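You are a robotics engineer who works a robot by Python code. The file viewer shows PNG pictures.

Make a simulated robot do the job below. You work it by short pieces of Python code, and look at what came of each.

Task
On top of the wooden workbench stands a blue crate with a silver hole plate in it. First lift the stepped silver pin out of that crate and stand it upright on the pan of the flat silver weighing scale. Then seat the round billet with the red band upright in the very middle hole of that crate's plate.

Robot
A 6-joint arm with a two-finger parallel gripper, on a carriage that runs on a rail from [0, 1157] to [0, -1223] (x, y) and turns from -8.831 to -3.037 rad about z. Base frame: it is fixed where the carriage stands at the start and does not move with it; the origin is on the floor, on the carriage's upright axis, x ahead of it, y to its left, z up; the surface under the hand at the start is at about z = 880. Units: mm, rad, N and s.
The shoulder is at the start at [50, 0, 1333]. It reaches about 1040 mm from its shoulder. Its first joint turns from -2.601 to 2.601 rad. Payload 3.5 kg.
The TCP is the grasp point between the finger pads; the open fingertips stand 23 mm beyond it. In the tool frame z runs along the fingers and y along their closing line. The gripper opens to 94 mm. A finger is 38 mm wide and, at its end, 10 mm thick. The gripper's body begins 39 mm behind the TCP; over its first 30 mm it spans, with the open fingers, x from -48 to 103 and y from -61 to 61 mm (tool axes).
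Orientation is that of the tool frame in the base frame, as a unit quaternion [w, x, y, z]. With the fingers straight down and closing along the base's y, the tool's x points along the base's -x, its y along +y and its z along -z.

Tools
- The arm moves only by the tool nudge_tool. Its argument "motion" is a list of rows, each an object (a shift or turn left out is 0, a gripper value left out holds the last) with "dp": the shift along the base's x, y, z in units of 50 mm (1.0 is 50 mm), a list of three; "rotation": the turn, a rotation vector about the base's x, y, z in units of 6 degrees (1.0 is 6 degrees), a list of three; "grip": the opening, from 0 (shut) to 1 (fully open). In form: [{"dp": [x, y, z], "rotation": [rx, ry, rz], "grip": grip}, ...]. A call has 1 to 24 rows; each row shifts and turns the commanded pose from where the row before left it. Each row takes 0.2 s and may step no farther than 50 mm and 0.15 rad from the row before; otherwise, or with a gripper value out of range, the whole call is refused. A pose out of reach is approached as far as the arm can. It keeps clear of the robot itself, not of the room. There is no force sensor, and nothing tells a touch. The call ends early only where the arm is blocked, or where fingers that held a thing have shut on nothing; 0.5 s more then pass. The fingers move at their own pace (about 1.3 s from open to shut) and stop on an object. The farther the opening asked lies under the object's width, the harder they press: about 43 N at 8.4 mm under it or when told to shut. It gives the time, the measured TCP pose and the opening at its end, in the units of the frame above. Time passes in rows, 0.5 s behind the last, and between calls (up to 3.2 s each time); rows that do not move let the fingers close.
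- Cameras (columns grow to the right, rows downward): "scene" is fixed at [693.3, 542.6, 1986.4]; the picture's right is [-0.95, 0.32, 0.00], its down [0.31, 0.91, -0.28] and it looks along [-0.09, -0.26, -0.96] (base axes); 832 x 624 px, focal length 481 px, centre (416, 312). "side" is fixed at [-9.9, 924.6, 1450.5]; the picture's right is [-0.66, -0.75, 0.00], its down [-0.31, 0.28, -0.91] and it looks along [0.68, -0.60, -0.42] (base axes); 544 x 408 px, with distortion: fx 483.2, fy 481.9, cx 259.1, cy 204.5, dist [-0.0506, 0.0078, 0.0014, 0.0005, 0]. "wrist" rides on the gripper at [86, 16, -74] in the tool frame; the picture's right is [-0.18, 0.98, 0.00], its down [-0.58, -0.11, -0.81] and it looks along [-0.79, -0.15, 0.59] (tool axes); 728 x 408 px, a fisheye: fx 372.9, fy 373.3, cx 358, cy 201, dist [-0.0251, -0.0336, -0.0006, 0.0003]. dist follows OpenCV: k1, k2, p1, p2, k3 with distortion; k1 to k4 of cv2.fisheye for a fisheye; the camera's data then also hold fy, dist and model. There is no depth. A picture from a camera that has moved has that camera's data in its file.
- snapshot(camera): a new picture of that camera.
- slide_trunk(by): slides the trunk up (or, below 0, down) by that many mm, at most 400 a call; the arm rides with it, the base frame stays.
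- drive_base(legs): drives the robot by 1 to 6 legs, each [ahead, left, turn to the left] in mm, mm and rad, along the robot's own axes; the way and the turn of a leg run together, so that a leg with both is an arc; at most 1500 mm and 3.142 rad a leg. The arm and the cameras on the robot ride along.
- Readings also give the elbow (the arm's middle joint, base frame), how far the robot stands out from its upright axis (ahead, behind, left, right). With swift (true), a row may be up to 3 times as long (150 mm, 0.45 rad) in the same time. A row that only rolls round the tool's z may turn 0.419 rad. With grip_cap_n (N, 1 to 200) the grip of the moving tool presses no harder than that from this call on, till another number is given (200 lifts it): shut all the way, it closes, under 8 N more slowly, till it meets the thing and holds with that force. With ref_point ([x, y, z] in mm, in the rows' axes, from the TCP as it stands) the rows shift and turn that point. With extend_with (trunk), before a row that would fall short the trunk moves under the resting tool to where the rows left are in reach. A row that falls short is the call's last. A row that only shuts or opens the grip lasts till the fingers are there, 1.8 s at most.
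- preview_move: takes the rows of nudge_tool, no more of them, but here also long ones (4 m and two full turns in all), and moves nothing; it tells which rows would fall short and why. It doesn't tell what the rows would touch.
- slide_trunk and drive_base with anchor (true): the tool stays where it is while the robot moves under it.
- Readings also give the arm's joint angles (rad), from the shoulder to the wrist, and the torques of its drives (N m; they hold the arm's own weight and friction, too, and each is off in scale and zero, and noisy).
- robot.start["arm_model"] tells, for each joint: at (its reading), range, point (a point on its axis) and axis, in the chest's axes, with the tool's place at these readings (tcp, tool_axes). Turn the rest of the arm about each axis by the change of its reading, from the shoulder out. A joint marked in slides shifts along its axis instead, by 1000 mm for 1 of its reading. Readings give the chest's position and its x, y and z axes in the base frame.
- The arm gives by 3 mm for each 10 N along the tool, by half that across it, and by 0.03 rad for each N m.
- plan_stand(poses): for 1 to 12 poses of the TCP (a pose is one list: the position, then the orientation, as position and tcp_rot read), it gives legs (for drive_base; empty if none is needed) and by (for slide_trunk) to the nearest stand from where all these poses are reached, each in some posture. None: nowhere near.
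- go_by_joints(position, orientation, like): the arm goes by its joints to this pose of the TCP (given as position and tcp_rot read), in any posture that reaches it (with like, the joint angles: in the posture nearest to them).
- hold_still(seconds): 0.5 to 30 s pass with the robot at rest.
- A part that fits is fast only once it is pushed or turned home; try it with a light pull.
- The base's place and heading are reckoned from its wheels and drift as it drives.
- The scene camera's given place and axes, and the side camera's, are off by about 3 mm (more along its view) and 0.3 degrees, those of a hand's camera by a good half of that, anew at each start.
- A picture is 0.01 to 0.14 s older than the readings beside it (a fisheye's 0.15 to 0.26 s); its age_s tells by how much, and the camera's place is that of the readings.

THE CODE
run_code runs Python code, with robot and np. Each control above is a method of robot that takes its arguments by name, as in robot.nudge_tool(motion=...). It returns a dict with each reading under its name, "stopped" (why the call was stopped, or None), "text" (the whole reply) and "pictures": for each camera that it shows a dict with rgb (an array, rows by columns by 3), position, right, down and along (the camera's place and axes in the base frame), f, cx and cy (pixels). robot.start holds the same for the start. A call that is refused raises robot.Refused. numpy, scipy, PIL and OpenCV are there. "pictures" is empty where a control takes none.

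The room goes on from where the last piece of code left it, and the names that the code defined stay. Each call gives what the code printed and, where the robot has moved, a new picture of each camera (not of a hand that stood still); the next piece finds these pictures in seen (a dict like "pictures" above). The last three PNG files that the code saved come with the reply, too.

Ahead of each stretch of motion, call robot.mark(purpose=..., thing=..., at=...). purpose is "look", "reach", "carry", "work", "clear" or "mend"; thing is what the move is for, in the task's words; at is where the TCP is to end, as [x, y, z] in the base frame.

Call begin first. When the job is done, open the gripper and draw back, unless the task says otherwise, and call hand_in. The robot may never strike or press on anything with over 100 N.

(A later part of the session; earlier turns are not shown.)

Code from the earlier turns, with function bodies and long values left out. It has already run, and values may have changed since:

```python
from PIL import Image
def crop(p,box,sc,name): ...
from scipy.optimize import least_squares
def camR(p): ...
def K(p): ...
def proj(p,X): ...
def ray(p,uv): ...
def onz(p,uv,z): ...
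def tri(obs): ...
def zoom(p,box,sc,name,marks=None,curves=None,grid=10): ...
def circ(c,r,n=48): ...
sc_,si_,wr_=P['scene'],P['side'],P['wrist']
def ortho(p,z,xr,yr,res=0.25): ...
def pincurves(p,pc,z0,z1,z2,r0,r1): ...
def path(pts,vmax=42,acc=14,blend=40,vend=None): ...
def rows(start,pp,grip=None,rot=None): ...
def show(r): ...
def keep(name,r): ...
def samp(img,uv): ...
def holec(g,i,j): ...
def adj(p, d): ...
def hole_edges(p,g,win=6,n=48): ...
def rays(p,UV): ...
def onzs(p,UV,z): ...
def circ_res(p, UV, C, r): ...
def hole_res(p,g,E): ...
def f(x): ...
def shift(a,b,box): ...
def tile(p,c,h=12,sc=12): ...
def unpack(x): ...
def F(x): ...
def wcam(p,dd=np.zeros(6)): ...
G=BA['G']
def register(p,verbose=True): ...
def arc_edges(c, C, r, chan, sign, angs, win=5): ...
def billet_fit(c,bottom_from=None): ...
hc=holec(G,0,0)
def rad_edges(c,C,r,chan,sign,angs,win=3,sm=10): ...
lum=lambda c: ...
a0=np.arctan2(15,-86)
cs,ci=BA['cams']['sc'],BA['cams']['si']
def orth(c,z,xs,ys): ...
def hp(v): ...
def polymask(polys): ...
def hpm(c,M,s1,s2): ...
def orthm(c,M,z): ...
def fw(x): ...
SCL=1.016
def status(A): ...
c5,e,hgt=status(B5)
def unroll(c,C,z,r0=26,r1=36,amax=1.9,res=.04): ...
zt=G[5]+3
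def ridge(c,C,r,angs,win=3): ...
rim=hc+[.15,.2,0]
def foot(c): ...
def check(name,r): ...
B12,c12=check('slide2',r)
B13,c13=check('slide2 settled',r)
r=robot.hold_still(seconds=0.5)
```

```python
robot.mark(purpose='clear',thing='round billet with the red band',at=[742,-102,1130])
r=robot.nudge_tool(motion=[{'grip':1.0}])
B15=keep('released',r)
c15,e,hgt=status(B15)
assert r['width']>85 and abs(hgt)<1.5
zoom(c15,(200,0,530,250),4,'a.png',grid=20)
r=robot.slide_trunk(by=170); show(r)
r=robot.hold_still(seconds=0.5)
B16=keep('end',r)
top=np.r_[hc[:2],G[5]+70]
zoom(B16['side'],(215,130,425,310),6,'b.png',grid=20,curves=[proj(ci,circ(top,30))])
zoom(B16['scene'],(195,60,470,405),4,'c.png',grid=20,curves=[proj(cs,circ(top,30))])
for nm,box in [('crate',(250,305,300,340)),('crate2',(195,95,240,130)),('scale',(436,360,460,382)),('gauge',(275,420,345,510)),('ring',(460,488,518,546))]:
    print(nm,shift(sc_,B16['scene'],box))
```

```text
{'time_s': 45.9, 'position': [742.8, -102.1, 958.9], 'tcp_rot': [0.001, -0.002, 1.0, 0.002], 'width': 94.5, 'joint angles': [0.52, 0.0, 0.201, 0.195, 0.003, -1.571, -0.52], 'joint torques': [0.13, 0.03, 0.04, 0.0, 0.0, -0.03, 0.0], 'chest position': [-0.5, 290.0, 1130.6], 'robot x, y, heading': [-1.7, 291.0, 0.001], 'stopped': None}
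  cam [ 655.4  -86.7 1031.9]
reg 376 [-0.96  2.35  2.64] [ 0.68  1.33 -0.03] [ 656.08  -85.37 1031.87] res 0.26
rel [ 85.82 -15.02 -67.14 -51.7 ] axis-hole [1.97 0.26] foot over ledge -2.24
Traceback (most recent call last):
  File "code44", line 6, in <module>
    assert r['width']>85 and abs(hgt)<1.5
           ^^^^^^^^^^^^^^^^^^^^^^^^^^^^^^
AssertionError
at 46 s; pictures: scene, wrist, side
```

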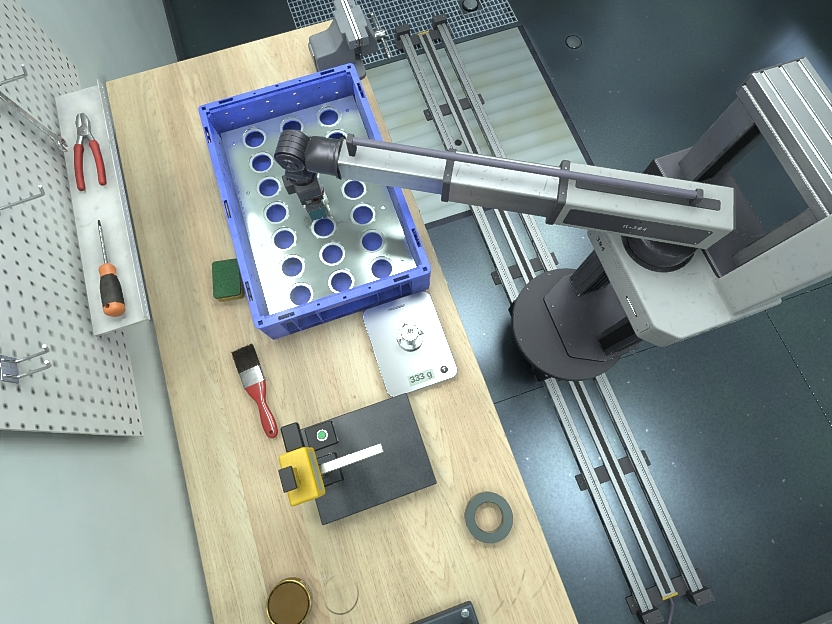

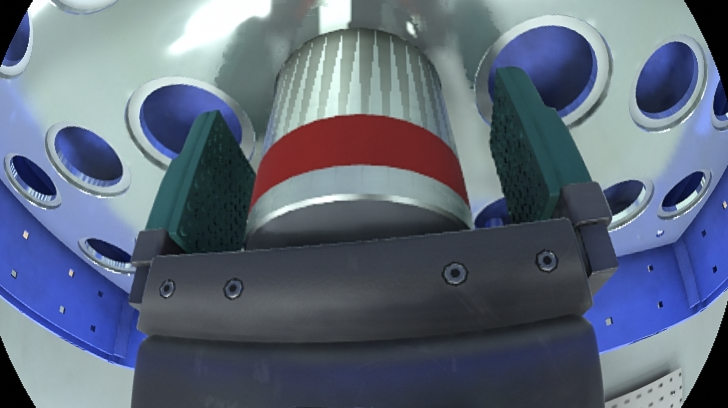

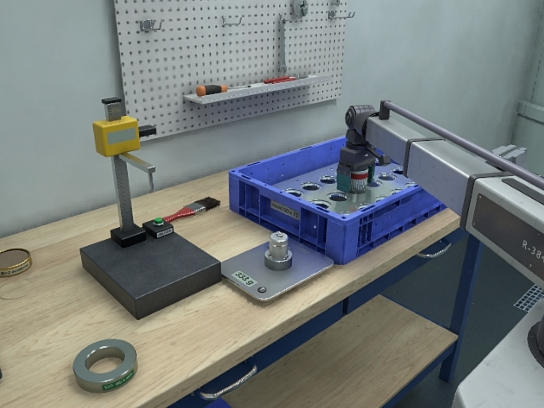

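```python
c=c15; Gc=c['rgb'].astype(float)[...,1]; pos=c['position']; angs=a0+np.linspace(-1.05,1.05,60)
x=np.r_[pos[:2]+[84.78,-14.95],pos[2]-65.7,pos[2]-50.0]
for it in range(3):
    Ed=[arc_edges(c,np.r_[x[:2],x[2]],30,Gc,-1,angs),arc_edges(c,np.r_[x[:2],x[3]],30,Gc,1,angs)]
    o=least_squares(lambda x:np.concatenate([circ_res(c,E,np.r_[x[:2],x[2+k]],30) for k,E in enumerate(Ed)]),x,loss='soft_l1',f_scale=.4); x=o.x
rel=x-pos[[0,1,2,2]]; hgt=pos[2]-115.5+SCL*((rel[2]+rel[3])/2+60.36)-G[5]
print(rel,'axis-hole',pos[:2]+rel[:2]*SCL-rim[:2],'foot over ledge',hgt,np.median(np.abs(o.fun)))
assert abs(hgt)<1.2
zoom(c15,(200,0,530,250),4,'a.png',grid=20)
r=robot.slide_trunk(by=170); show(r)
r=robot.hold_still(seconds=0.5)
B16=keep('end',r)
top=np.r_[hc[:2],G[5]+70]
zoom(B16['side'],(215,130,425,310),6,'b.png',grid=20,curves=[proj(ci,circ(top,30))])
zoom(B16['scene'],(195,60,470,405),4,'c.png',grid=20,curves=[proj(cs,circ(top,30))])
for nm,box in [('crate',(250,305,300,340)),('crate2',(195,95,225,130)),('scale',(436,360,460,382)),('gauge',(275,420,345,510)),('ring',(460,488,518,546))]:
    try: print(nm,shift(sc_,B16['scene'],box))
    except Exception as ex: print(nm,'n/a')
```

```text
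[ 84.52 -14.78 -65.47 -49.81] axis-hole [0.5 0.3] foot over ledge -0.4302806782807238 0.15107210625122025
{'time_s': 48.4, 'position': [742.0, -101.7, 1128.8], 'tcp_rot': [0.001, -0.002, 1.0, 0.002], 'width': 94.5, 'joint angles': [0.52, 0.0, 0.201, 0.195, 0.003, -1.571, -0.52], 'joint torques': [0.17, 0.04, -0.05, -0.08, 0.0, -0.04, 0.0], 'chest position': [-0.4, 290.6, 1300.1], 'robot x, y, heading': [-1.7, 291.0, 0.001], 'stopped': None}
{'time_s': 48.9, 'position': [741.8, -101.6, 1128.9], 'tcp_rot': [0.001, -0.002, 1.0, 0.002], 'width': 94.5, 'joint angles': [0.52, 0.0, 0.201, 0.195, 0.003, -1.571, -0.52], 'joint torques': [0.04, 0.06, -0.22, -0.01, 0.0, -0.03, -0.02], 'chest position': [-0.5, 290.6, 1300.0], 'robot x, y, heading': [-1.7, 291.0, 0.001], 'stopped': None}
  cam [ 655.6  -87.9 1202.9]
crate [-0.01 -0.02  1.  ]
crate2 [ 0.03 -0.01  1.  ]
scale [-0.02 -0.09  0.94]
gauge [-0.01 -0.01  1.  ]
ring [ 0.03 -0.05  1.  ]
at 49 s; pictures: scene, wrist, side, a.png, b.png, c.png
```

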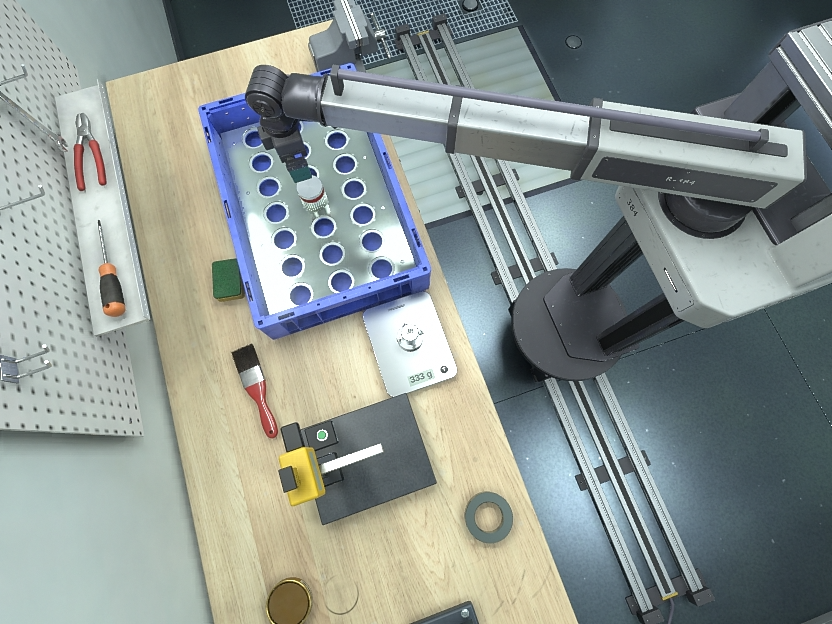

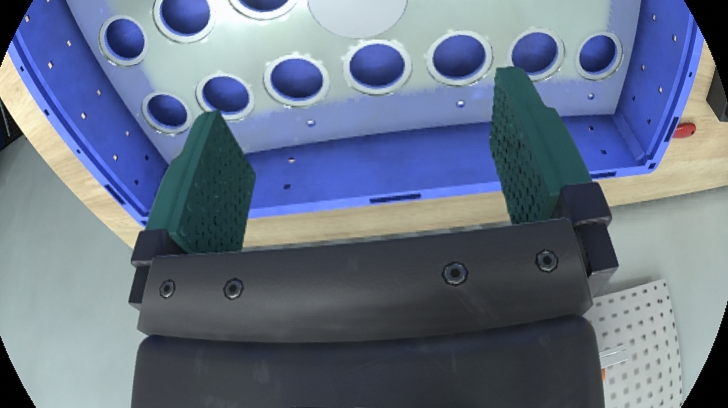

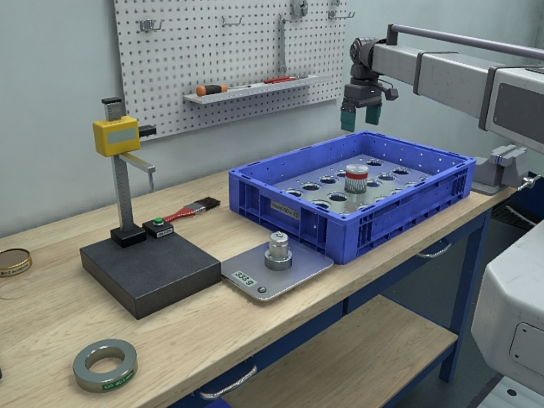

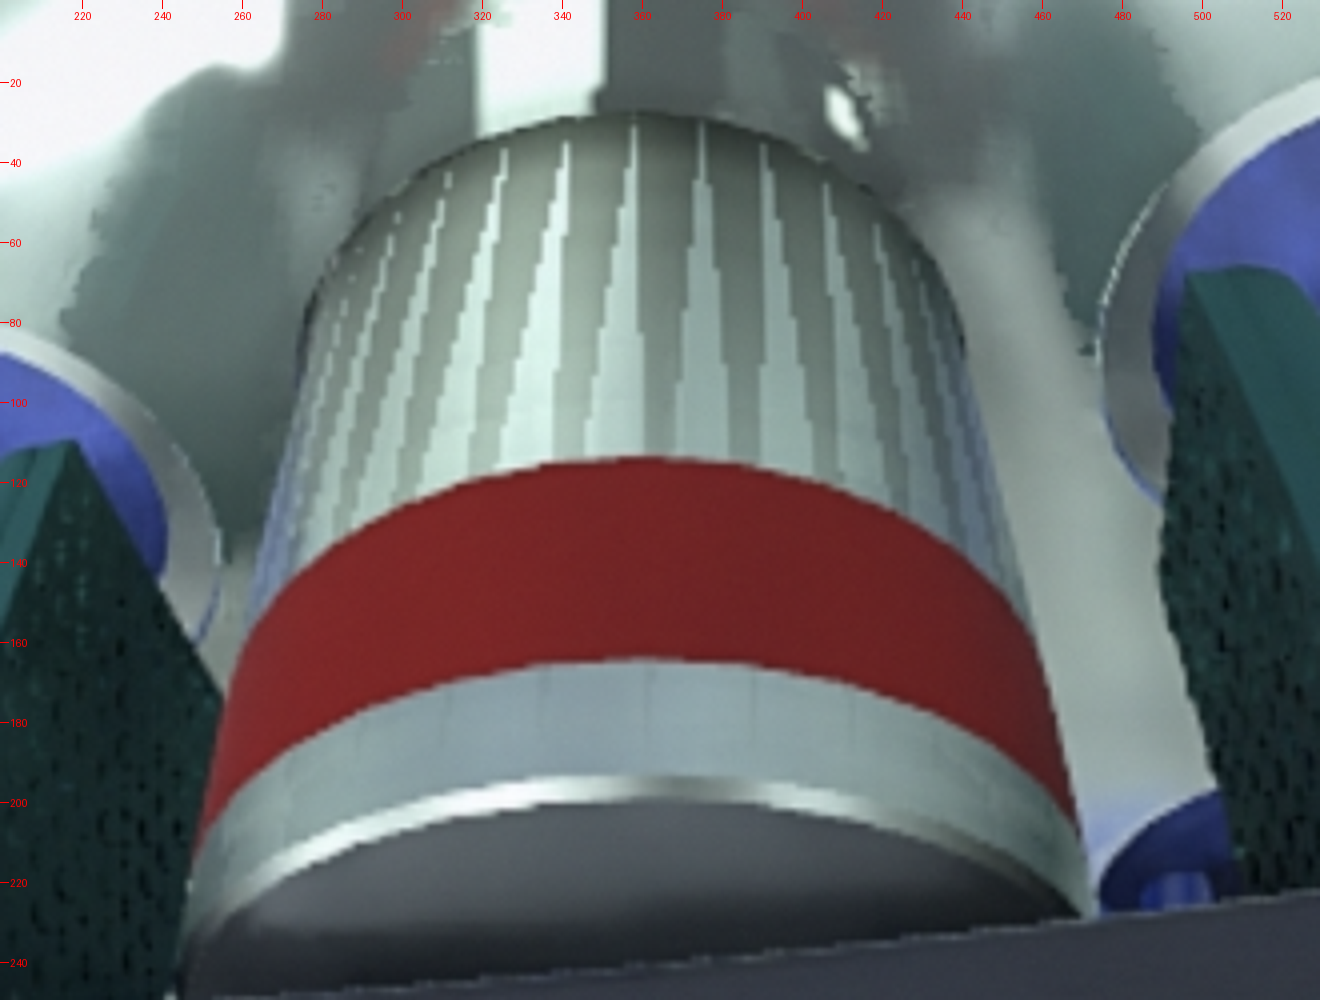

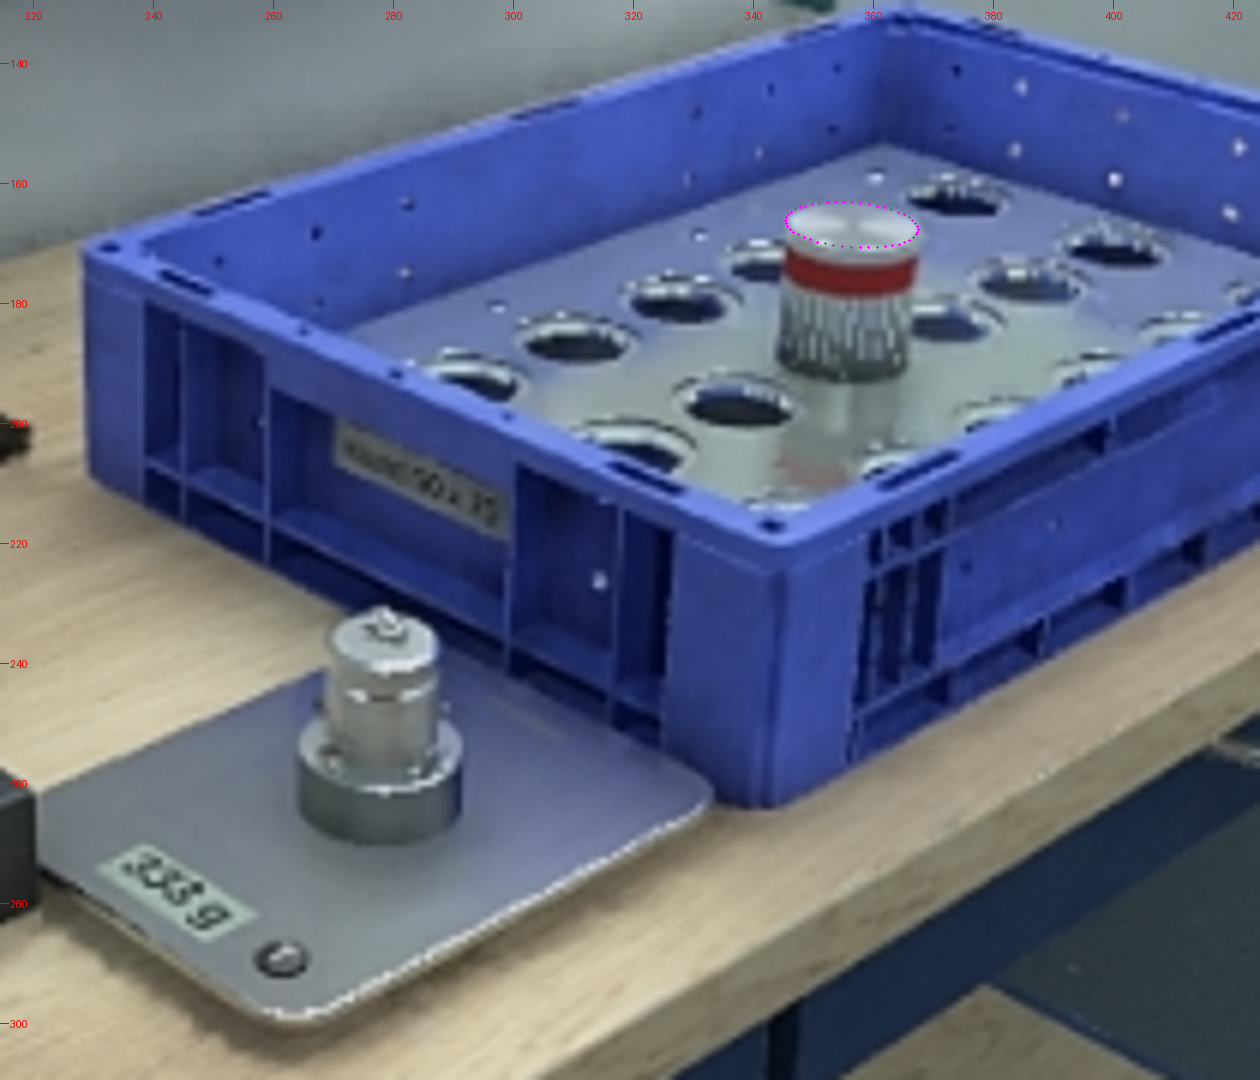

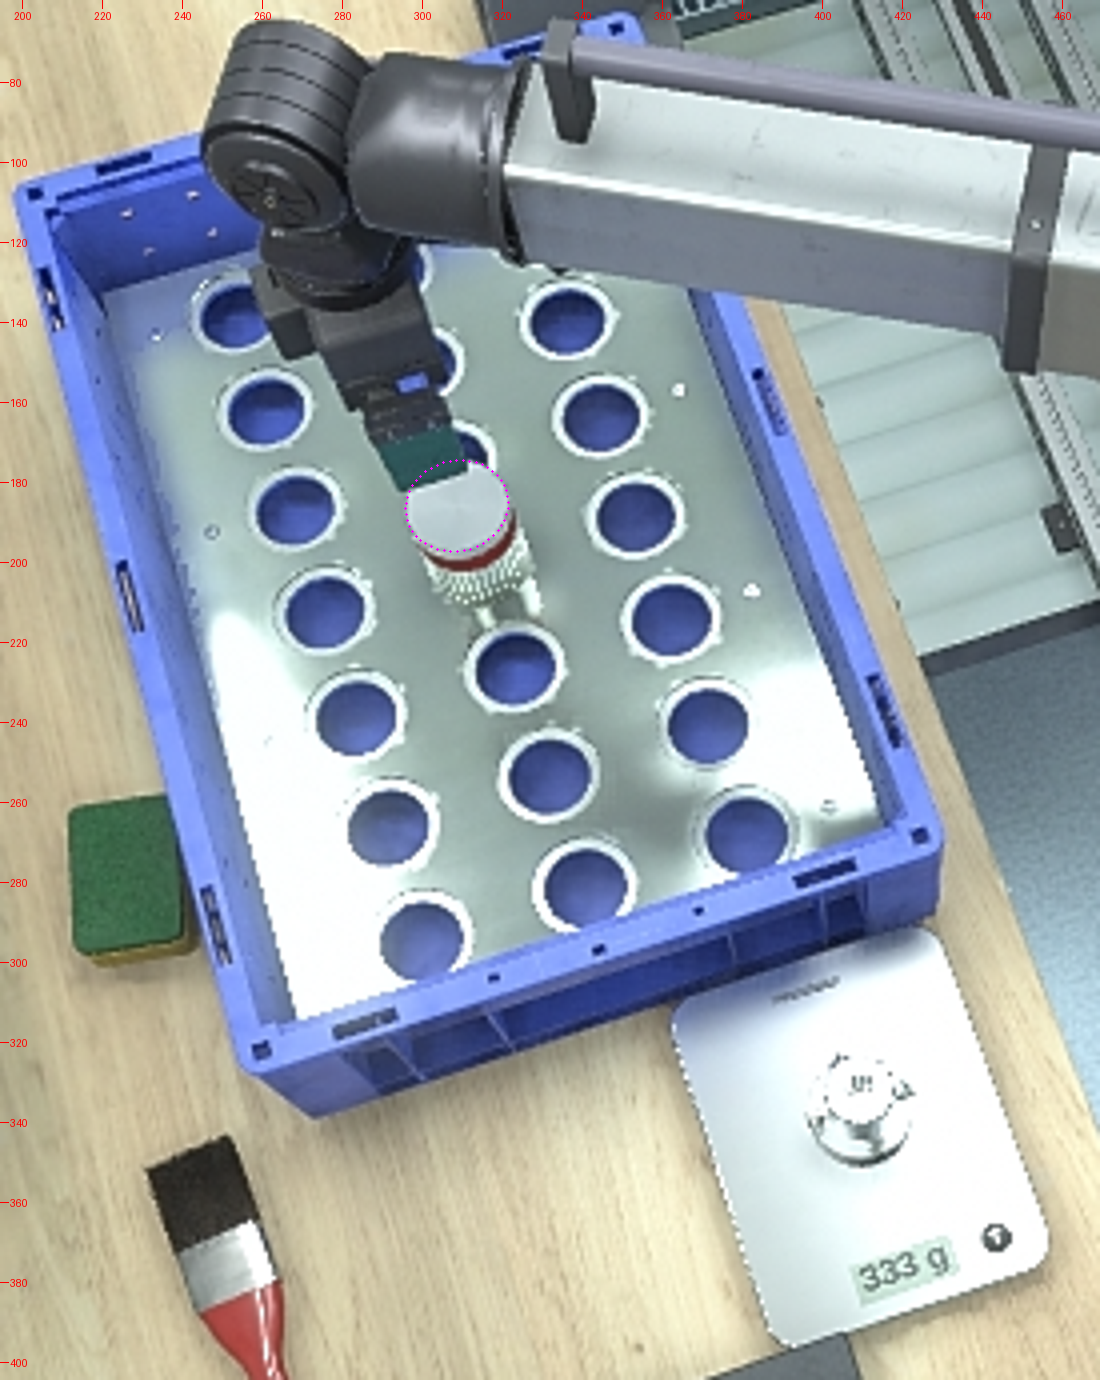

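Request:
hand_in()

```text
Handed in.
```

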